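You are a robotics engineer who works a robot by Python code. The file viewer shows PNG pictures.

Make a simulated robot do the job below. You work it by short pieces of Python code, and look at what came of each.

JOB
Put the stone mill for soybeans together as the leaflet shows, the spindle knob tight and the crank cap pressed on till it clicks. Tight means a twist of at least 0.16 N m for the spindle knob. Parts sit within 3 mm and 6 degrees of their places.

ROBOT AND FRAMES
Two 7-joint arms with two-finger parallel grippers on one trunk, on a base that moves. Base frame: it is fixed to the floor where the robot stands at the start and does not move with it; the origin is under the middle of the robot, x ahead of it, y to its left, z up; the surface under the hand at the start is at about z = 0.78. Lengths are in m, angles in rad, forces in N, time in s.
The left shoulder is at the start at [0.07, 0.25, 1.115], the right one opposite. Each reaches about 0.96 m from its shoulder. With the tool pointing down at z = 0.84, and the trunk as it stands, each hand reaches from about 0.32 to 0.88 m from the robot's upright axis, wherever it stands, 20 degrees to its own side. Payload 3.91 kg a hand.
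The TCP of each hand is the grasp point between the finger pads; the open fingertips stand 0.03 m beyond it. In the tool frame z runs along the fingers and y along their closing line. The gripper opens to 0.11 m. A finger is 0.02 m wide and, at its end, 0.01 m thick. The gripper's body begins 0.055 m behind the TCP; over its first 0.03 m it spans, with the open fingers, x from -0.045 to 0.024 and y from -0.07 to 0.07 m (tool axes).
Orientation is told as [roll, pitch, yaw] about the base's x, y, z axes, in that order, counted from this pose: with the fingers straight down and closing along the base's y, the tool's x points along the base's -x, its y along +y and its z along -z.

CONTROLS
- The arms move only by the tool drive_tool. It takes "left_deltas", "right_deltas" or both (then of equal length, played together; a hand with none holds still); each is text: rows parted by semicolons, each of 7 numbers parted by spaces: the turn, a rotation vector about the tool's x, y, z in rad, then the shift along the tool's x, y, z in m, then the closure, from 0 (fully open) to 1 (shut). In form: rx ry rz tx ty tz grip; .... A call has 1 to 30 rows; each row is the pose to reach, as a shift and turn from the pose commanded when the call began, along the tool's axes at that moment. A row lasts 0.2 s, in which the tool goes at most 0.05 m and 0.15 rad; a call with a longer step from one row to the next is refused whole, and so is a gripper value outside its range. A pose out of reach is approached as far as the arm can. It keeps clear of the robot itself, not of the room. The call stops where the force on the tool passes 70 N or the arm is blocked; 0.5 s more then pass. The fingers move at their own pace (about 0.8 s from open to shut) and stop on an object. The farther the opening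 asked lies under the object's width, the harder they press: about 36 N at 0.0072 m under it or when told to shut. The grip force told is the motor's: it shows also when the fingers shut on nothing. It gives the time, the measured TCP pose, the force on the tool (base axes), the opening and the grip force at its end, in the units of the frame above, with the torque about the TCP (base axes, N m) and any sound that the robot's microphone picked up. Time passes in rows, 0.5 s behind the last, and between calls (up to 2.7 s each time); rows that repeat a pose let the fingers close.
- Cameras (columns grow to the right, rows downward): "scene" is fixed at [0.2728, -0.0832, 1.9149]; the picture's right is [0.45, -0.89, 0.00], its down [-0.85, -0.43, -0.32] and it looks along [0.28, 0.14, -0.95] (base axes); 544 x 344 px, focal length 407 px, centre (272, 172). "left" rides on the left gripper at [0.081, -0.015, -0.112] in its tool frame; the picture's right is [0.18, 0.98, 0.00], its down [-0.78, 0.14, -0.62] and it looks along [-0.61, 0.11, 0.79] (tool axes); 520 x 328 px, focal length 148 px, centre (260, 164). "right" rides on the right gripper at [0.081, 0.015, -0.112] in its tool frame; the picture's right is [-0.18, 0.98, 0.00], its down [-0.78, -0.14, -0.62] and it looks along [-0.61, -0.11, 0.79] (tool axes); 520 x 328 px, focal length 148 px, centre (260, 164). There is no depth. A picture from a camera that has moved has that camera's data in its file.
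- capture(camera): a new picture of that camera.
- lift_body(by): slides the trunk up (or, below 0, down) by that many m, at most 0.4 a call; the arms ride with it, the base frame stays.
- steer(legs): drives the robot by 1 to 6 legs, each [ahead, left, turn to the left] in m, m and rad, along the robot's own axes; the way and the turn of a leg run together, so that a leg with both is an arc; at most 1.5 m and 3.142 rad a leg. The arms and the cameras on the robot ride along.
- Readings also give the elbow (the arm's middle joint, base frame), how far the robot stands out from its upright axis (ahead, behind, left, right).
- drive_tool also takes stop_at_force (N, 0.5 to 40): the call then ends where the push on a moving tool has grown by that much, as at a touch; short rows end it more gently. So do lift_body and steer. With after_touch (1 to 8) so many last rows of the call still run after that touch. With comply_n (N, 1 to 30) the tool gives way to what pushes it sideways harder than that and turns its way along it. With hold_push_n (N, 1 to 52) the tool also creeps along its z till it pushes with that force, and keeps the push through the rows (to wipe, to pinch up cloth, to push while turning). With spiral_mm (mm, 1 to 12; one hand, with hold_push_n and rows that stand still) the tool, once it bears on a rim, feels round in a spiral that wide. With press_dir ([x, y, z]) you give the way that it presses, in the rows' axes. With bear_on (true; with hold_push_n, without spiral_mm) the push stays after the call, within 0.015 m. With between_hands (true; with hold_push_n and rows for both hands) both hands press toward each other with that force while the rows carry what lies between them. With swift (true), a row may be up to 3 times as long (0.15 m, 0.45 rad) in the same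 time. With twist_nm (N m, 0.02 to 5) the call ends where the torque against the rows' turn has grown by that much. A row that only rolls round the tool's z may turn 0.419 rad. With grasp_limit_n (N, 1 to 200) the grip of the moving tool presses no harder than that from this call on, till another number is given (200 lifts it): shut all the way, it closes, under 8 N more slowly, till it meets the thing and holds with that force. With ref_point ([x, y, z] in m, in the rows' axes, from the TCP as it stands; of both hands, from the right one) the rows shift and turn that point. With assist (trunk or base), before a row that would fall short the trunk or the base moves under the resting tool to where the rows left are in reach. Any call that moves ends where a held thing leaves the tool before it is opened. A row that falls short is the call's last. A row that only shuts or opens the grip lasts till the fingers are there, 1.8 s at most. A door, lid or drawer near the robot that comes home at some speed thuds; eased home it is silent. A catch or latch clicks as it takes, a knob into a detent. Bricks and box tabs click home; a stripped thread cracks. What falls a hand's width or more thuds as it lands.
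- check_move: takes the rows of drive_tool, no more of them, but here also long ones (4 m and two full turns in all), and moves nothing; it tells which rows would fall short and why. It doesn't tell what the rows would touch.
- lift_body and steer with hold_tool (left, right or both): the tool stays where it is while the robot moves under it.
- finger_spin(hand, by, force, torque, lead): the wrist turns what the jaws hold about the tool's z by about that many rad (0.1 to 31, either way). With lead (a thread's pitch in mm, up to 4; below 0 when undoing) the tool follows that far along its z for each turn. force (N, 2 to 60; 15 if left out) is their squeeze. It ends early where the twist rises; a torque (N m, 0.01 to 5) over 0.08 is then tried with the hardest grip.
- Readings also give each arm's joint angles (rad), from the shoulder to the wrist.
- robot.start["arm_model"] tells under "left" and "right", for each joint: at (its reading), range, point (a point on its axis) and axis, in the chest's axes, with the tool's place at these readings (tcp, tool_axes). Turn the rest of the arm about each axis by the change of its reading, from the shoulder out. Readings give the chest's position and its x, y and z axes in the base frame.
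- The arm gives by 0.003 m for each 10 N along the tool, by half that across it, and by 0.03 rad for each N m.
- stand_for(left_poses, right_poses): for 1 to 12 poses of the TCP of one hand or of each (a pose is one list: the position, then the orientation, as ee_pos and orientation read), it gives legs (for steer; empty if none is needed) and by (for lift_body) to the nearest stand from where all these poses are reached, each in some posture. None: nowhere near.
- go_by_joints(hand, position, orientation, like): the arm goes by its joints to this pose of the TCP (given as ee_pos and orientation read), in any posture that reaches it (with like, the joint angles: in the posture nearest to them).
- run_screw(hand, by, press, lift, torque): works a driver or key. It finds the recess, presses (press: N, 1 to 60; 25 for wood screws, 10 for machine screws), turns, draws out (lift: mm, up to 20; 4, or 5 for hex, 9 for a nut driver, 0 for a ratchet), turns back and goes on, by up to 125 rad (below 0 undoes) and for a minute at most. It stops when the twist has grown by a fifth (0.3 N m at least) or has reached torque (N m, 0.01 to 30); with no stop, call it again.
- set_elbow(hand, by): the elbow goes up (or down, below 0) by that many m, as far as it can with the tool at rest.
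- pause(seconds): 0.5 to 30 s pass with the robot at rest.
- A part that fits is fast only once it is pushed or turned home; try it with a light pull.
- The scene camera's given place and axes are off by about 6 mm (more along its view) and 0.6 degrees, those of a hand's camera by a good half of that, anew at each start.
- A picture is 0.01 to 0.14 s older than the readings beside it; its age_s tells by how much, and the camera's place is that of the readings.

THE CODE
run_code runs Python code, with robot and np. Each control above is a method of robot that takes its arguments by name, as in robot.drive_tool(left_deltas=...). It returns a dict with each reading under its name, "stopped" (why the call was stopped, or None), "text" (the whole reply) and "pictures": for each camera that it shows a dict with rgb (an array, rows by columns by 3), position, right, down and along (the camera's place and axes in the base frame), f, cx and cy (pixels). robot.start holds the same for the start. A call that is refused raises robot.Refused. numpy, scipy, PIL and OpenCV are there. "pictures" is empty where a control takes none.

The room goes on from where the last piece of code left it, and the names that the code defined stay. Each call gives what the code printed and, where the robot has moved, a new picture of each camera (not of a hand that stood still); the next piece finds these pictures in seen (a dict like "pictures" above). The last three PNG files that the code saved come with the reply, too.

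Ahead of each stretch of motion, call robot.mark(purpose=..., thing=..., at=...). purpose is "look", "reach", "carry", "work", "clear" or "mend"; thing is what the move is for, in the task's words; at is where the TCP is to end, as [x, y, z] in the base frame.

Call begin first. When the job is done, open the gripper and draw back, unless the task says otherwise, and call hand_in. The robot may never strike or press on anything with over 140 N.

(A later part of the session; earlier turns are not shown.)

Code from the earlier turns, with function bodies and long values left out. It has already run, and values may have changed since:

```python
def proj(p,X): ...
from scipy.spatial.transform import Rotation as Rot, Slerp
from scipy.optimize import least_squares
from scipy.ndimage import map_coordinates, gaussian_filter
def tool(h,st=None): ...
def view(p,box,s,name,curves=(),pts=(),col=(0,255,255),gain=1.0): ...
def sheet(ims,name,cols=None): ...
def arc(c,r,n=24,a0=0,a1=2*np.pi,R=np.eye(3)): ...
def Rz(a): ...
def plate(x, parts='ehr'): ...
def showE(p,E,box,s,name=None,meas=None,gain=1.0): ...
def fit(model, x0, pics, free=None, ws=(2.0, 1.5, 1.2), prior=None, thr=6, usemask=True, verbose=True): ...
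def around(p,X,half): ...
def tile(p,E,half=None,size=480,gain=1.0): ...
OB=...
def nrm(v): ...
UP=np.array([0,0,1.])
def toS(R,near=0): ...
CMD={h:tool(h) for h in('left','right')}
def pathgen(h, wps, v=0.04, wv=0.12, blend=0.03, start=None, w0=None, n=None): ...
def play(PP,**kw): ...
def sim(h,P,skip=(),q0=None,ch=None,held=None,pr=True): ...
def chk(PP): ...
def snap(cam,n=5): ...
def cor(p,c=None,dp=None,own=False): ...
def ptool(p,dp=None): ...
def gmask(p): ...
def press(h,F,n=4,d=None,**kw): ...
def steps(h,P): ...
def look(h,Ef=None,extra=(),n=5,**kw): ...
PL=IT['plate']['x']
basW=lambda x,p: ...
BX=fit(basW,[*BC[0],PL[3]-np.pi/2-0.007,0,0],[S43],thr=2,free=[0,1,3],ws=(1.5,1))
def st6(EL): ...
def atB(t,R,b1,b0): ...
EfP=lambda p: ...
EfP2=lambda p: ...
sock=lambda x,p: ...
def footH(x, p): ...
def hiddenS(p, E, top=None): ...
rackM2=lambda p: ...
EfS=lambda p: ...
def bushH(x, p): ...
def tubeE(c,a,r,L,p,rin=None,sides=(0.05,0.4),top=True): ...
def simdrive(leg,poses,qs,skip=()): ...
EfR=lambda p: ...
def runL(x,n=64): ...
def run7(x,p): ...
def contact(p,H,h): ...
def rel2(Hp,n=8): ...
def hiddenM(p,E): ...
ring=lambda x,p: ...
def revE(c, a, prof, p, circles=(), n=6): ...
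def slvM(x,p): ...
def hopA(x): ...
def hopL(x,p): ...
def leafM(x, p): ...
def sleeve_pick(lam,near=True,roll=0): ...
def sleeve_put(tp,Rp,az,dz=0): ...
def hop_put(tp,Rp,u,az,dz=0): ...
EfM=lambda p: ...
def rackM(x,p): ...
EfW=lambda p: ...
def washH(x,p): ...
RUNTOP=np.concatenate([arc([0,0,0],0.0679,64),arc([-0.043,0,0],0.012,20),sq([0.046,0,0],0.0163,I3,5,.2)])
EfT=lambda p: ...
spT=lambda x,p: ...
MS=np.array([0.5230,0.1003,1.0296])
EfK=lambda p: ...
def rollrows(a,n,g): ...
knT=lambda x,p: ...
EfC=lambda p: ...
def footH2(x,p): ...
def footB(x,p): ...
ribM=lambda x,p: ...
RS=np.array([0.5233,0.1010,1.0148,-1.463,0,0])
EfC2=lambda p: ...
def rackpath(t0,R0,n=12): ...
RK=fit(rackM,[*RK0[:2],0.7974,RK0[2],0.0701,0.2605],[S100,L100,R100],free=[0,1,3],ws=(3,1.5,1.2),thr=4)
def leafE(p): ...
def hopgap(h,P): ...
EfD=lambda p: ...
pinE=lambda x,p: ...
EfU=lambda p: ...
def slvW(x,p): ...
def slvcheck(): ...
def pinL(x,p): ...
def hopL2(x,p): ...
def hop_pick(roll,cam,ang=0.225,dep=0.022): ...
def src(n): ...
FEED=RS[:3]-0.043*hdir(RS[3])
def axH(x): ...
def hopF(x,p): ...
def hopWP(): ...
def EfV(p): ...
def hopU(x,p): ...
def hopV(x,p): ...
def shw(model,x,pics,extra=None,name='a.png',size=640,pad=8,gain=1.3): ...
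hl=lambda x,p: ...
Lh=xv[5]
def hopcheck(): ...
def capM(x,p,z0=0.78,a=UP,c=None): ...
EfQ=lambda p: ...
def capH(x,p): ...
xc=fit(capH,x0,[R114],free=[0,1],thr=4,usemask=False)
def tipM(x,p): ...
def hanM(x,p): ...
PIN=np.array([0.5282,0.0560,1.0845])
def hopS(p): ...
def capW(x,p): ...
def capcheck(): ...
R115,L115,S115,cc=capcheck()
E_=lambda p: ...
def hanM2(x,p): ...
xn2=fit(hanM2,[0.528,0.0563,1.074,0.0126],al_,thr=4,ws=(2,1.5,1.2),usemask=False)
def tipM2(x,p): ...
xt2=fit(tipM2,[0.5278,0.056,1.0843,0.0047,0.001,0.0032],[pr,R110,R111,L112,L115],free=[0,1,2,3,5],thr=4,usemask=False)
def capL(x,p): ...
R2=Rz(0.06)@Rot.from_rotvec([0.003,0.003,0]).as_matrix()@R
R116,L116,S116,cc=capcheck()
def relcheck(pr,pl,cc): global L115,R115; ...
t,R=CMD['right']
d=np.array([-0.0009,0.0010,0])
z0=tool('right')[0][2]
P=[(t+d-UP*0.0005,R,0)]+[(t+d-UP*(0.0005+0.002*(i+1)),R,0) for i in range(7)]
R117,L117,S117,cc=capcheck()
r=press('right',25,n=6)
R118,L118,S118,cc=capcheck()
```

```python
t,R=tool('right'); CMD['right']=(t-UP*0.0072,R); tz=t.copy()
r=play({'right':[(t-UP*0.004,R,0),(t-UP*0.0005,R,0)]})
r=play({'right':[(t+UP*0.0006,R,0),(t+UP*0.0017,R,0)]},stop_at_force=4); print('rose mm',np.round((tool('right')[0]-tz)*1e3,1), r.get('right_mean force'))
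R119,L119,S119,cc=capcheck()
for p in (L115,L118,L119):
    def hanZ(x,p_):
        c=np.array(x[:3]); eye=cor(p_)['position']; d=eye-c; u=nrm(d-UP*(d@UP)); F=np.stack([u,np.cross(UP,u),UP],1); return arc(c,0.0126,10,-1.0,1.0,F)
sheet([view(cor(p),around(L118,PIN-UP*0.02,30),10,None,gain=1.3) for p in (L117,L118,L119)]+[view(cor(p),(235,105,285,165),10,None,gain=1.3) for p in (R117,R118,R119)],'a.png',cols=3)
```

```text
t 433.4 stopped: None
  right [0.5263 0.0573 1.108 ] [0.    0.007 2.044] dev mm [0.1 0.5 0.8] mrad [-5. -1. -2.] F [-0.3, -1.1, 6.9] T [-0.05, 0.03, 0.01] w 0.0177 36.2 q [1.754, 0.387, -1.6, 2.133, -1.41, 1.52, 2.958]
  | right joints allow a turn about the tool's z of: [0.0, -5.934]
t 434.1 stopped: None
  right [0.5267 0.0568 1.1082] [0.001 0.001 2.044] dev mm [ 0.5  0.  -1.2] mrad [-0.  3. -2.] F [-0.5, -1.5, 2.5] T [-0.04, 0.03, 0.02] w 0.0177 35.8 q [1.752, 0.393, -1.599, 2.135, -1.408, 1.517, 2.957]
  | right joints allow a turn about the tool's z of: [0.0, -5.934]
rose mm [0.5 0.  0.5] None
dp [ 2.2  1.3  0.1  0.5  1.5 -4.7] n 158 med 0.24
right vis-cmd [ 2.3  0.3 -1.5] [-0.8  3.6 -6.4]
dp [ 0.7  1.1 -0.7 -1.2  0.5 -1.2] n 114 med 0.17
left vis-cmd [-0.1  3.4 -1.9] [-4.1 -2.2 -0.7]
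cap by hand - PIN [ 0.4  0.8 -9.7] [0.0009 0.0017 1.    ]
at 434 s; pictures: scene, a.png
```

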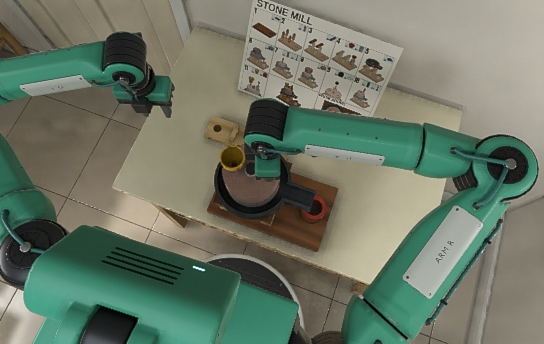

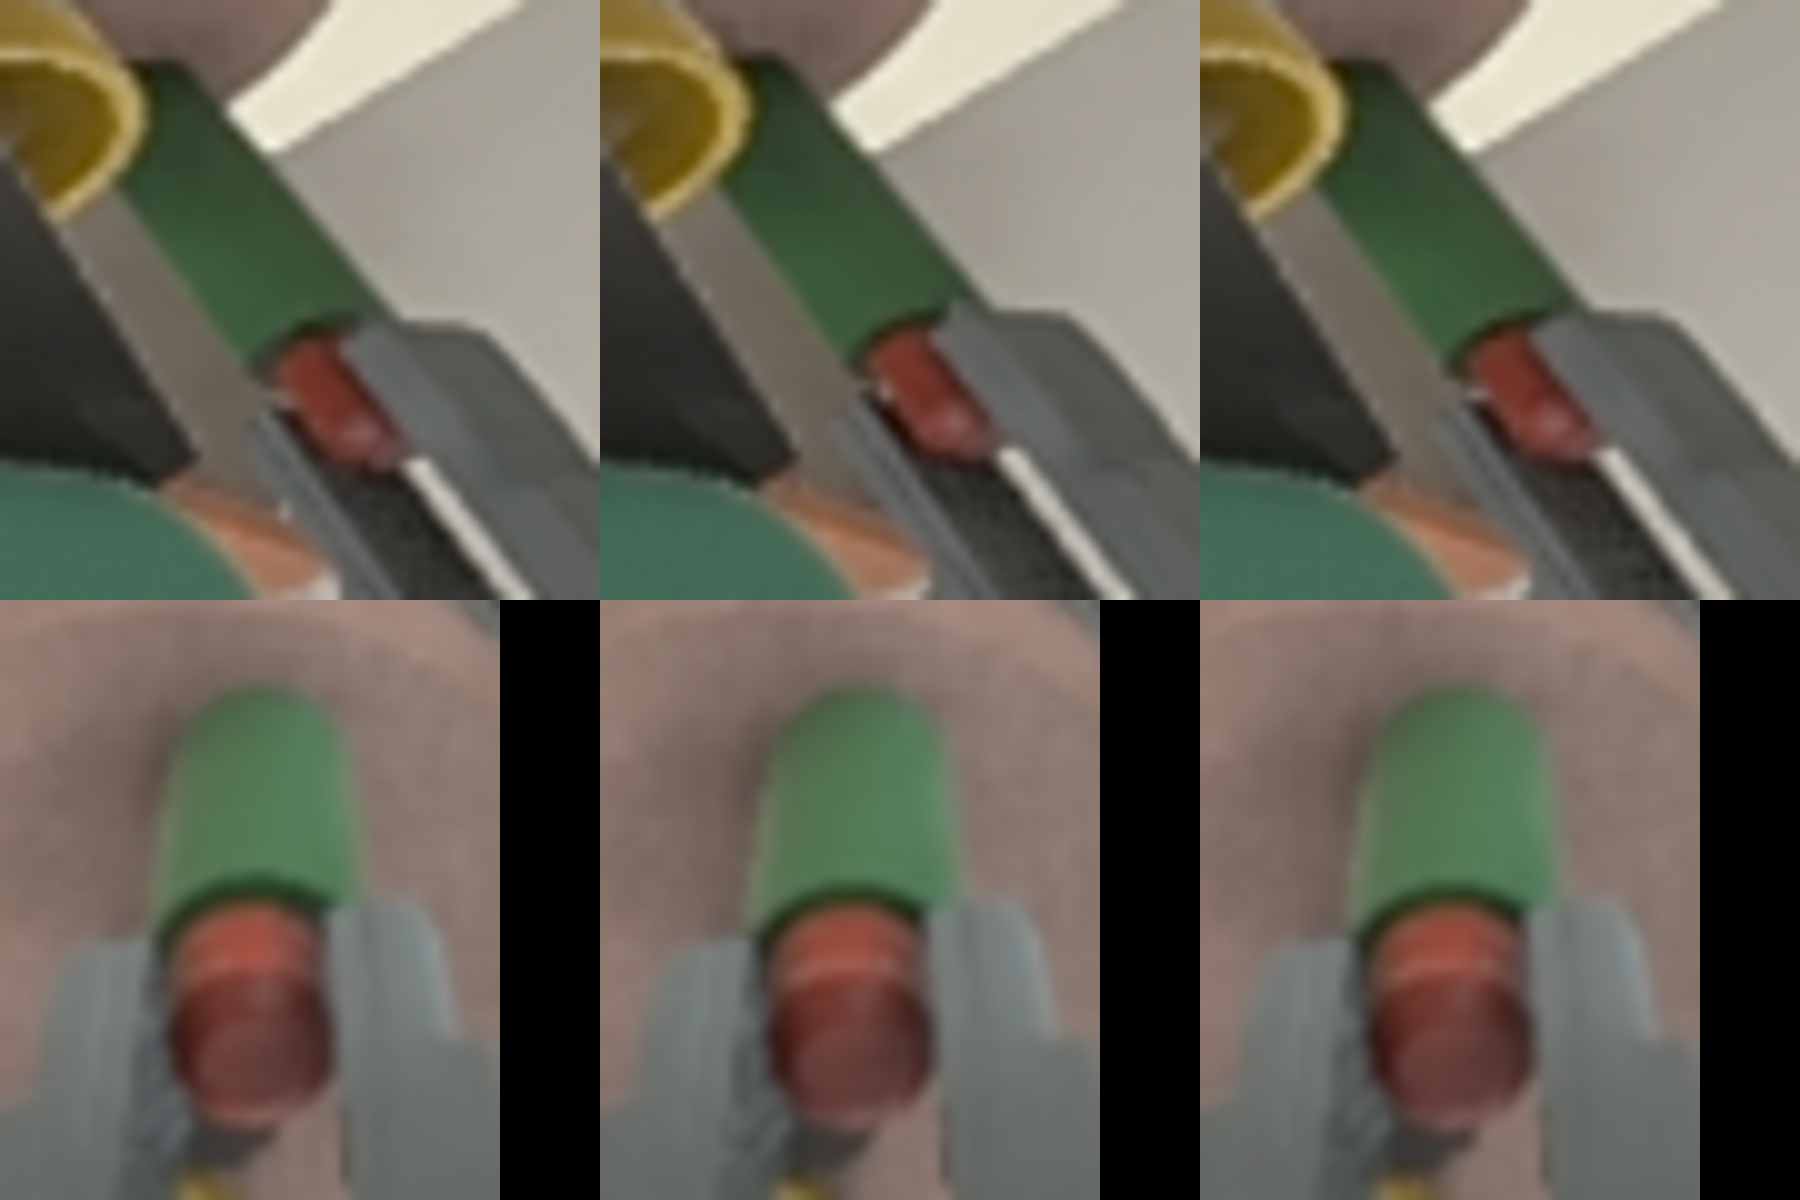

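```python
t,R=CMD['right']
r=play({'right':[(t+UP*0.0015,R,0),(t+UP*0.003,R,0),(t+UP*0.003,R,0),(t+UP*0.003,R,0)]}); print('rose mm',np.round((tool('right')[0]-tz)*1e3,1), r.get('right_mean force'))
R120,L120,S120,cc=capcheck()
sheet([view(cor(p),around(L118,PIN-UP*0.02,30),12,None,gain=1.3) for p in (L119,L120)]+[view(cor(p),(235,105,285,165),12,None,gain=1.3) for p in (R119,R120)],'a.png',cols=2)
```

```text
t 435.0 stopped: None
  right [0.526  0.0566 1.1092] [-0.001  0.002  2.044] dev mm [-0.2 -0.2 -3.2] mrad [-0.  1. -2.] F [0.7, -1.3, -0.2] T [-0.11, 0.03, 0.01] w 0.0177 36.1 q [1.754, 0.391, -1.597, 2.135, -1.407, 1.518, 2.958]
  | right joints allow a turn about the tool's z of: [0.0, -5.934]
rose mm [-0.2 -0.2  1.5] [0.27, -0.82, -0.56]
dp [ 2.5  1.  -0.2  0.1  0.9 -4.7] n 158 med 0.19
right vis-cmd [ 2.1  0.7 -3.3] [-1.7  2.7 -6.5]
dp [ 0.8  1.8  0.1 -0.5  1.1 -1.3] n 114 med 0.17
left vis-cmd [-0.1  3.9 -0.9] [-3.3 -1.5 -0.8]
cap by hand - PIN [ 0.2  1.1 -8.5] [-0.      0.0026  1.    ]
at 435 s; pictures: scene, a.png
```

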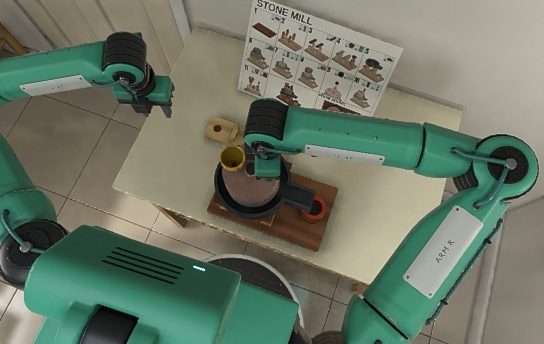

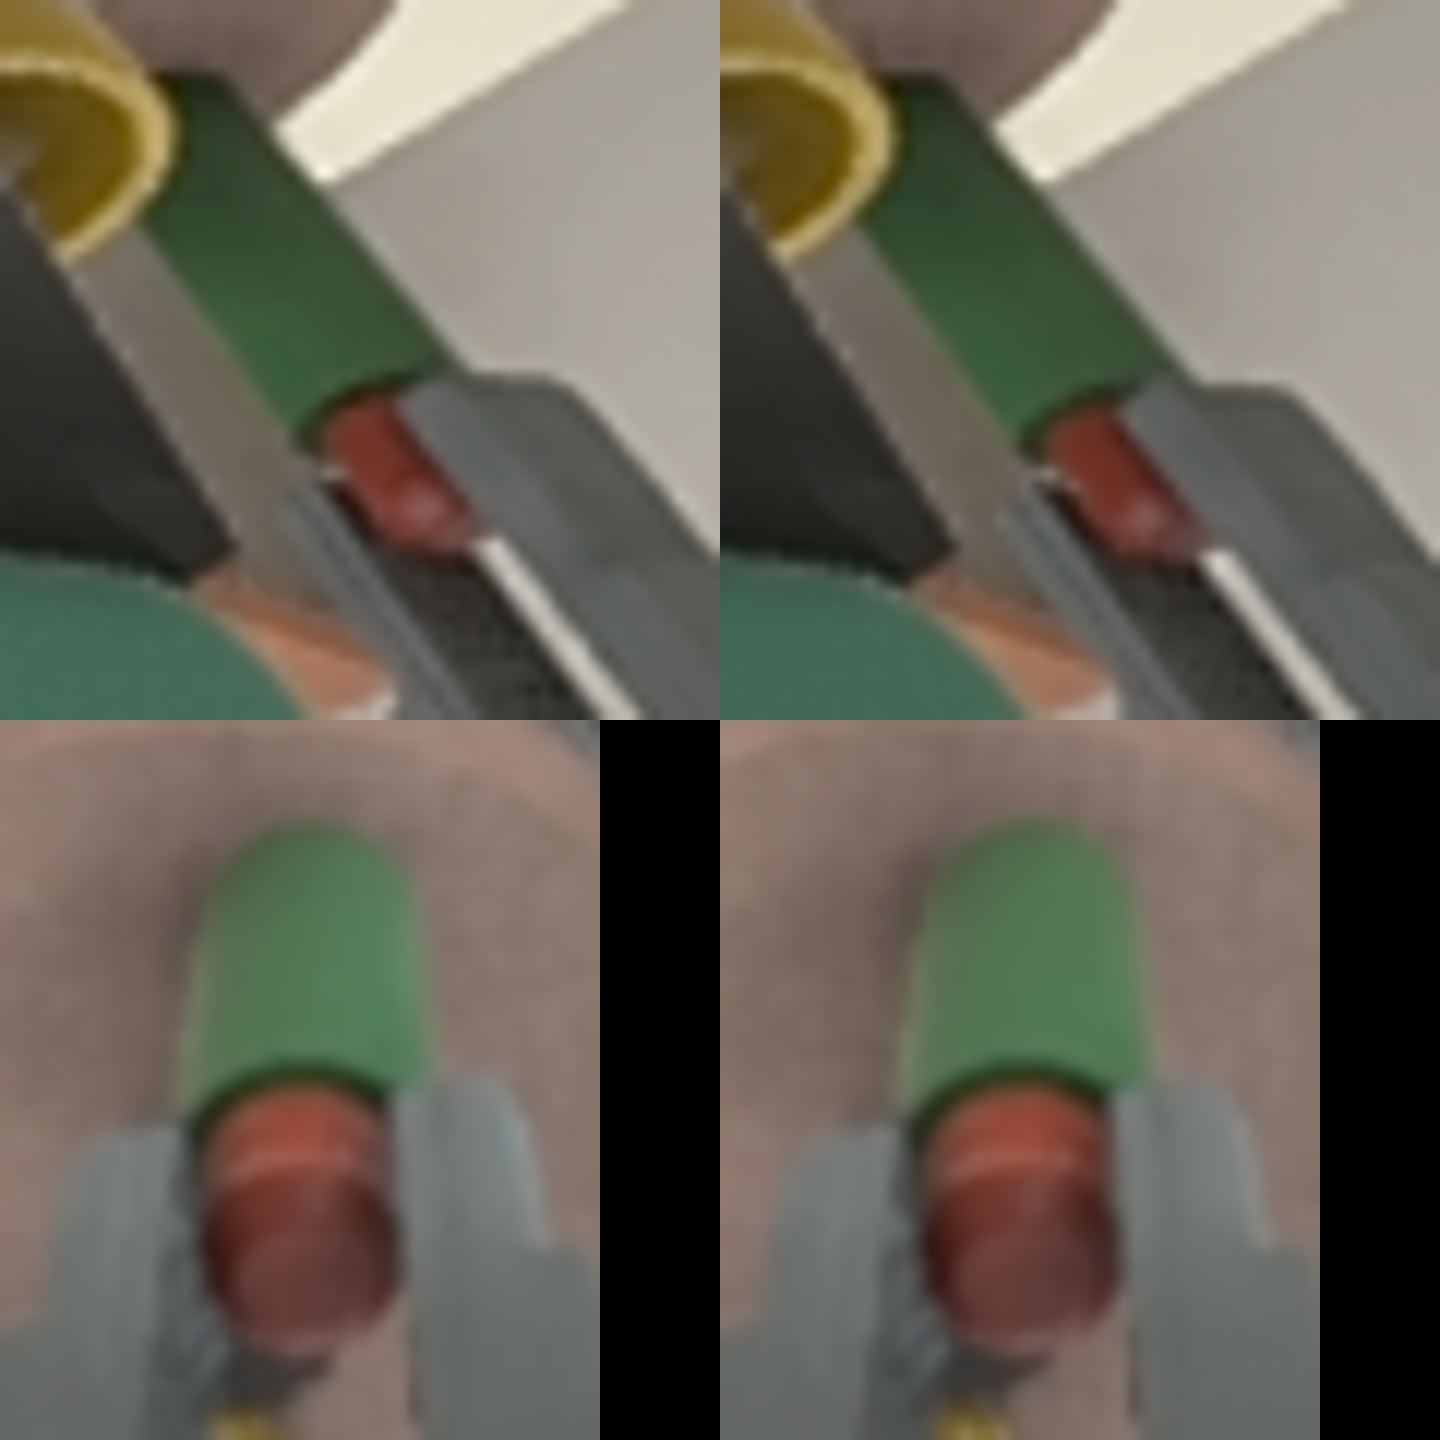

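```python
def shift(A,B,box):
    x0,y0,x1,y1=[int(b) for b in box]
    f=lambda p:gaussian_filter(p['rgb'].astype(float),(0.6,0.6,0))
    a=f(A);b=f(B); yy,xx=np.mgrid[y0:y1,x0:x1]
    def r(v): return np.concatenate([(map_coordinates(b[...,k],[yy+v[1],xx+v[0]],order=3)*v[2+k]-a[y0:y1,x0:x1,k]).ravel() for k in range(3)])
    return np.round(least_squares(r,[0.1,0.1,1,1,1]).x[:2],2)
o=np.array(around(L118,PIN-UP*0.02,30)[:2]).round()
bx_=lambda a,b,c,d:(o[0]+a/12,o[1]+b/12,o[0]+c/12,o[1]+d/12)
print('handle foot',shift(L119,L120,bx_(160,40,290,130)),'handle top',shift(L119,L120,bx_(270,370,360,460)),'cap top',shift(L119,L120,bx_(380,490,480,590)),'hopper',shift(L119,L120,bx_(60,40,150,240)))
print('1 mm up in px',np.round(proj(cor(L119),PIN+UP*0.001)-proj(cor(L119),PIN),2),np.round(proj(cor(L119),np.array([*PIN[:2],1.016]))-proj(cor(L119),np.array([*PIN[:2],1.015])),2))
print('right cam: handle foot',shift(R119,R120,(250,109,271,120)),'handle top/cap',shift(R119,R120,(252,130,268,138)))
```

```text
handle foot [-0.07  0.04] handle top [0.26 0.63] cap top [0.33 0.71] hopper [-0.15 -0.05]
1 mm up in px [0.42 0.55] [0.29 0.38]
right cam: handle foot [ 0.03 -0.12] handle top/cap [0.   0.02]
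at 435 s; pictures: none, as the robot has not moved
```

```python
t,R=CMD['right']
r=play({'right':[(t-UP*0.003,R,0),(t-UP*0.0055,R,0),(t-UP*0.0055,R,0),(t-UP*0.0055,R,0)]}); print('from pressed',np.round((tool('right')[0]-tz)*1e3,1), r.get('right_mean force'))
assert r['right_force'][2]>3 and abs(tool('right')[0][2]-tz[2])<0.0009
t1=t-UP*0.0025; endR=np.array([0.53,-0.10,1.22])
robot.mark(purpose='clear',thing='crank cap',at=[float(a) for a in endR])
s1=toS(R,-4.2)
Prel=[(t1,R,0.0),(t1,R,0.032),(t1+UP*0.003,R,0.036)]
Pout=pathgen('right',[(t1+UP*0.055,s1,0.045),(endR,np.array([0,0,-3.9]),0.06)],start=(t1+UP*0.003,R),w0=0.036,blend=0.04)
OB['pin']=('c',PIN[:2].copy(),0.0128,1.0,1.092)
print(steps('right',Prel+Pout)); sim('right',Pout); chk({'right':Prel+Pout})
r=play({'right':Prel+Pout})
R121=snap('right',8); L121=snap('left',10); S121=snap('scene',10)
sheet([view(cor(S121),(190,100,370,270),5,None,gain=1.3),view(cor(L121),around(L121,FEED+UP*0.0,75),5.7,None,gain=1.3).rotate(180)],'a.png')
```

```text
t 435.9 stopped: None
  right [0.5274 0.0567 1.1071] [ 0.    -0.001  2.047] dev mm [ 1.2 -0.1  0.2] mrad [2. 3. 1.] F [-0.8, -1.4, 9.1] T [-0.08, 0.07, 0.0] w 0.0177 36.0 q [1.749, 0.393, -1.599, 2.135, -1.412, 1.517, 2.953]
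  | right joints allow a turn about the tool's z of: [0.0, -5.934]
from pressed [ 1.2 -0.1 -0.6] [-0.63, -0.75, 9.19]
(np.float64(0.0394), np.float64(0.08))
right rows 7 ikerr 0.000 margin 0.13 {'fing': (0.0072, 'pin', 0), 'body': (0.0899, 'pin', 0), 'arm': (0.173, 'pin', 0)}
check: every row is in reach
t 439.2 stopped: None
  right [ 0.5307 -0.0992  1.2194] [ 0.003 -0.003  2.382] dev mm [ 0.7  0.8 -0.6] mrad [-0.  4. -1.] F [-0.8, -0.6, -0.3] T [0.0, 0.0, -0.01] w 0.0596 0.0 q [1.859, 0.827, -1.361, 2.269, -1.143, 1.758, 2.388]
  | right joints allow a turn about the tool's z of: [0.698, -5.411]
at 439 s; pictures: scene, right, a.png
```

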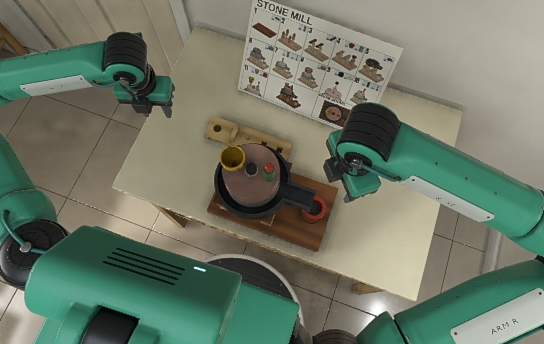

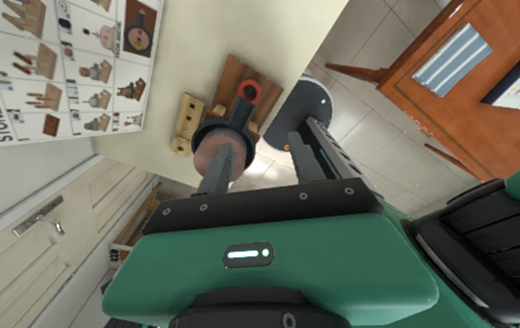

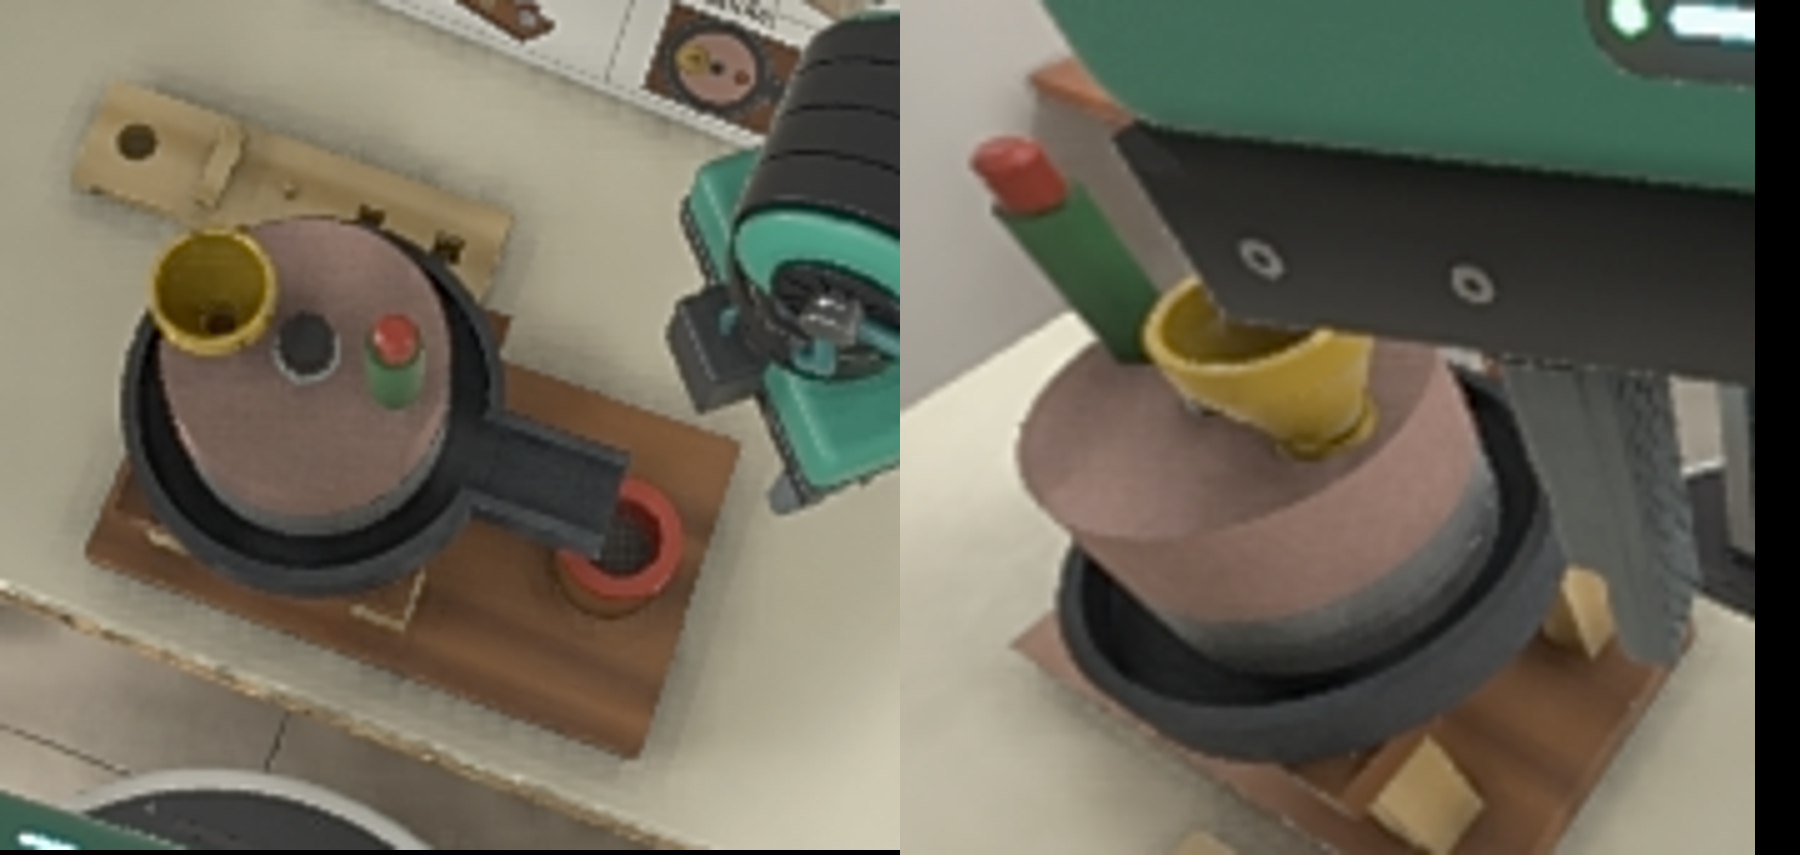

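```python
hp_=np.array([[PIN[0]+0.014*np.cos(b),PIN[1]+0.014*np.sin(b),z] for z in(1.015,1.092) for b in np.linspace(0,6.28,12)])
ho_=np.array([[FEED[0]+r_*np.cos(b),FEED[1]+r_*np.sin(b),z] for z,r_ in((1.015,.016),(1.05,.03),(1.064,.03)) for b in np.linspace(0,6.28,12)])
EfZ=lambda p:np.concatenate([st6(RUNTOP)(RS,p)[:64],basW(BX,p)[~hiddenS(p,basW(BX,p))],rackM(RK,p),plate(PL)[88:][~hiddenM(p,plate(PL)[88:])]])
L122=look('left',EfZ,thr=4,n=14,extra=[hp_,ho_]); R122=look('right',EfZ,thr=4,n=12,extra=[hp_,ho_]); S122=snap('scene',14)
for p in (L122,R122): p.pop('mask',None); p['mask']=gmask(p).copy()
def hopZ(x,p):
    c=np.array(x[:3]); a=nrm(np.array([x[3],x[4],1.0])); m=c+a*(Lh-0.0125)
    eye=cor(p)['position']; d=eye-m; u=nrm(d-a*(d@a)); F=np.stack([u,np.cross(a,u),a],1)
    if p['cam']=='left': return np.concatenate([arc(m,0.0252,24,R=F),arc(m,0.0286,24,R=F),arc(c,0.0154,10,-1.3,1.3,F),revE(c,a,[((0.0135,0.0175),(0.0235,0.0224))],p,[],n=5)])
    return np.concatenate([arc(m,0.0252,24,R=F),arc(m,0.0286,16,np.pi-2,np.pi+2,F)])
xz=fit(hopZ,[*FEED,0,0],[L122,S122],thr=4,prior=[.002,.002,.002,.05,.05]); print('hopper collar - hole mm',np.round((xz[:3]-FEED)*1e3,1),'tilt deg',np.round(np.degrees(xz[3:]),1))
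cz=fit(lambda x,p:capW([*x,0,0],p),[0.528,0.0563,1.0745],[L122,S122],thr=4,usemask=False); print('cap bottom',cz)
hz=fit(slvW,[0.528,0.0563,1.0152,0,0],[L122,S122],thr=4,prior=[.002,.002,.002,.03,.03])
rz=fit(lambda x,p:np.concatenate([st6(RUNTOP)(np.r_[x,0,0],p)[:64]]),RS[:4],[L122,S122],free=[0,1,2],thr=4)
print('hopper-to-cap direction',np.arctan2(cz[1]-xz[1],cz[0]-xz[0]),'spout',PL)
E_=lambda p:np.concatenate([hopZ(xz,p),capW([*cz,0,0],p),slvW(hz,p)])
sheet([tile(p,E_(p),size=850,gain=1.3) for p in (L122,S122)],'a.png')
sheet([showE(S122,np.concatenate([EfZ(S122),leafE(S122),knT([*MS[:2],1.0345],S122)]),(150,0,470,290),4,gain=1.2)],'b.png')
```

```text
dp [ 0.4  1.6  0.1 -1.7  1.1 -0.3] n 112 med 0.16
left vis-cmd [ 0.1  3.2 -0.9] [-2.3 -1.4 -0.9]
dp [ 1.9  0.6  1.6 -0.1  1.2 -3.1] n 154 med 0.17
right vis-cmd [2.1 0.9 0.3] [-0.8  5.1 -5. ]
n [29, 33] med px 0.158 x [ 0.5188  0.1448  1.0145 -0.0167 -0.0183]
hopper collar - hole mm [ 0.1  1.  -0.3] tilt deg [-1. -1.]
n [37, 37] med px 0.138 x [0.5282 0.055  1.0746]
cap bottom [0.5282 0.055  1.0746]
n [25, 48] med px 0.156 x [0.5276 0.0552 1.0156 0.0175 0.012 ]
n [37, 46] med px 0.149 x [ 0.5232  0.1005  1.0143 -1.463 ]
hopper-to-cap direction -1.4661300122654404 spout [0.5245 0.1003 0.8073 0.1223 0.1198 0.0203 0.1698 0.0299 0.0948 0.1098 0.2198 0.7834]
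at 439 s; pictures: a.png, b.png
```

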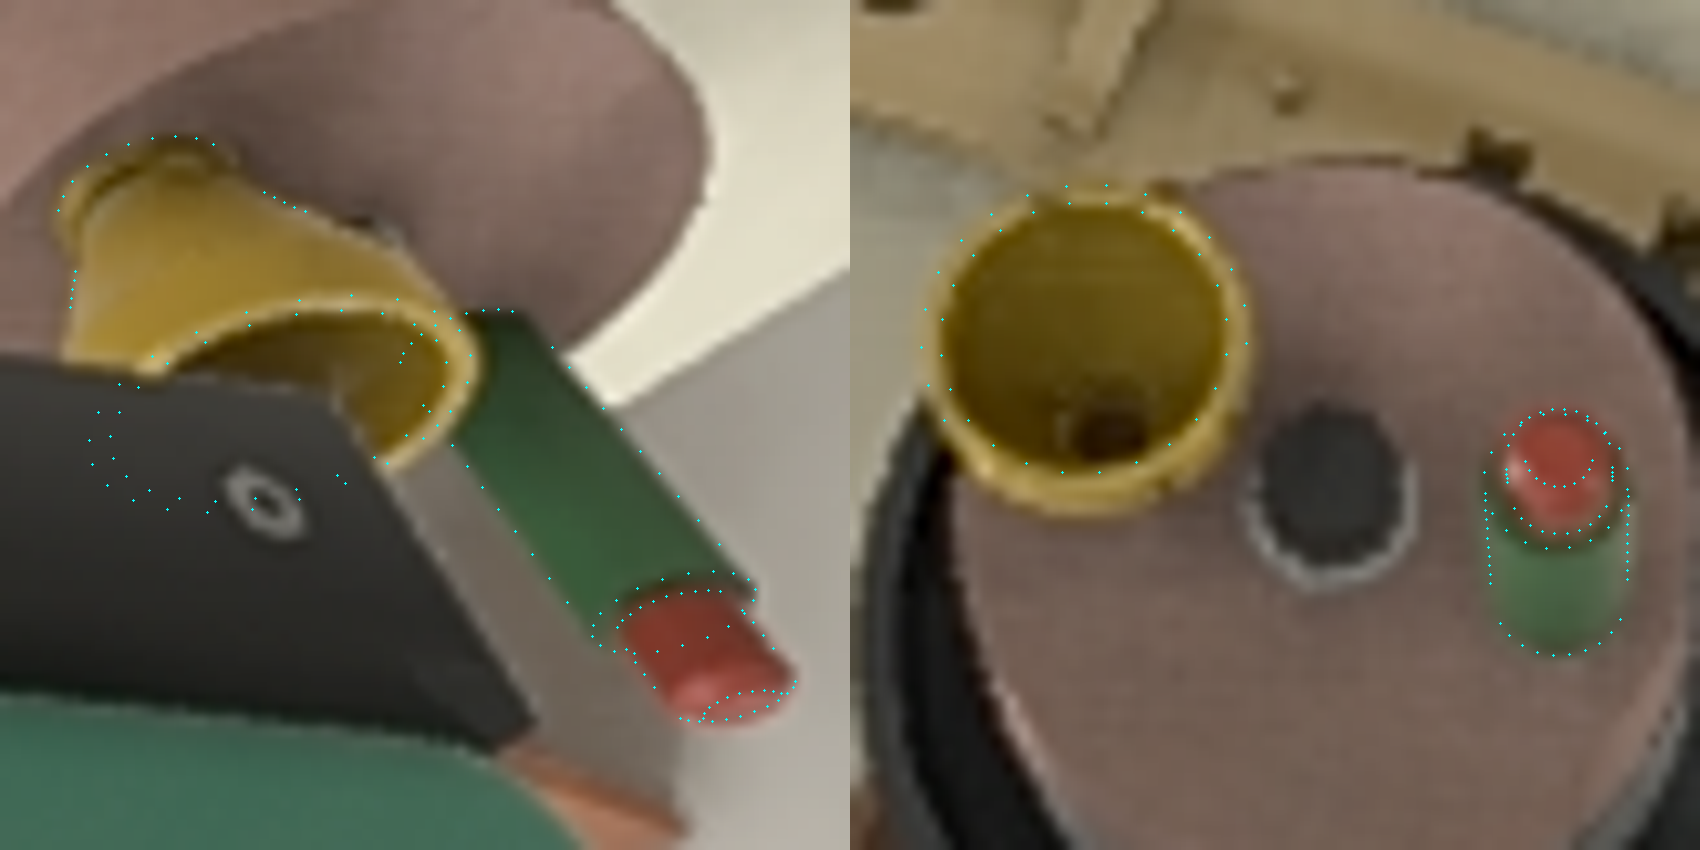

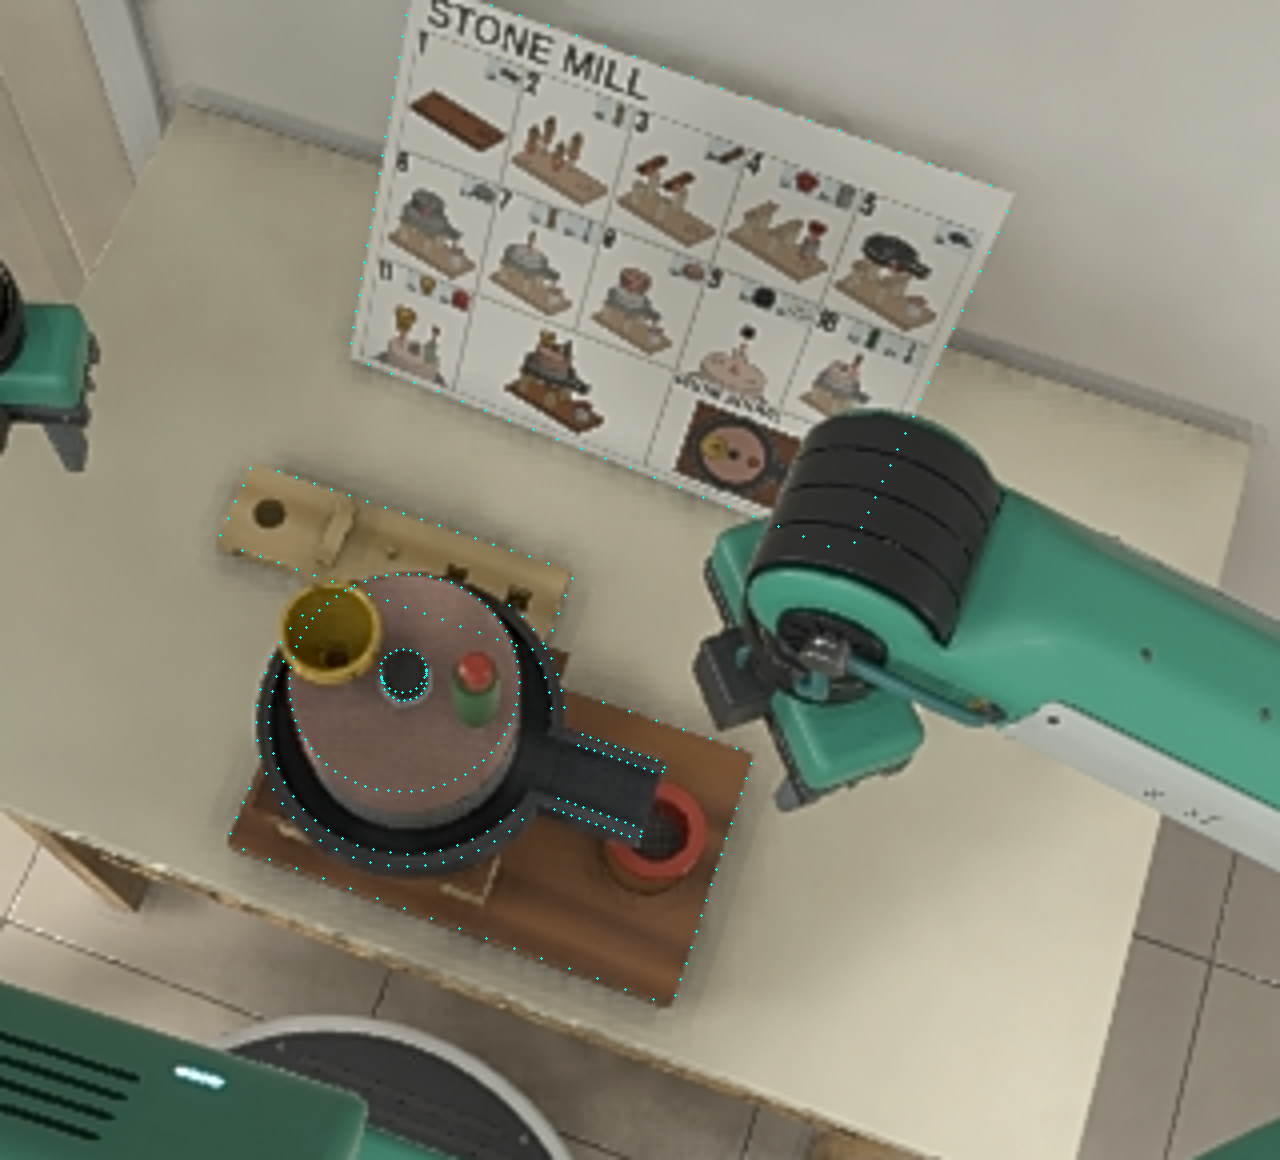

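Request:
hand_in()

```text
Handed in.
```

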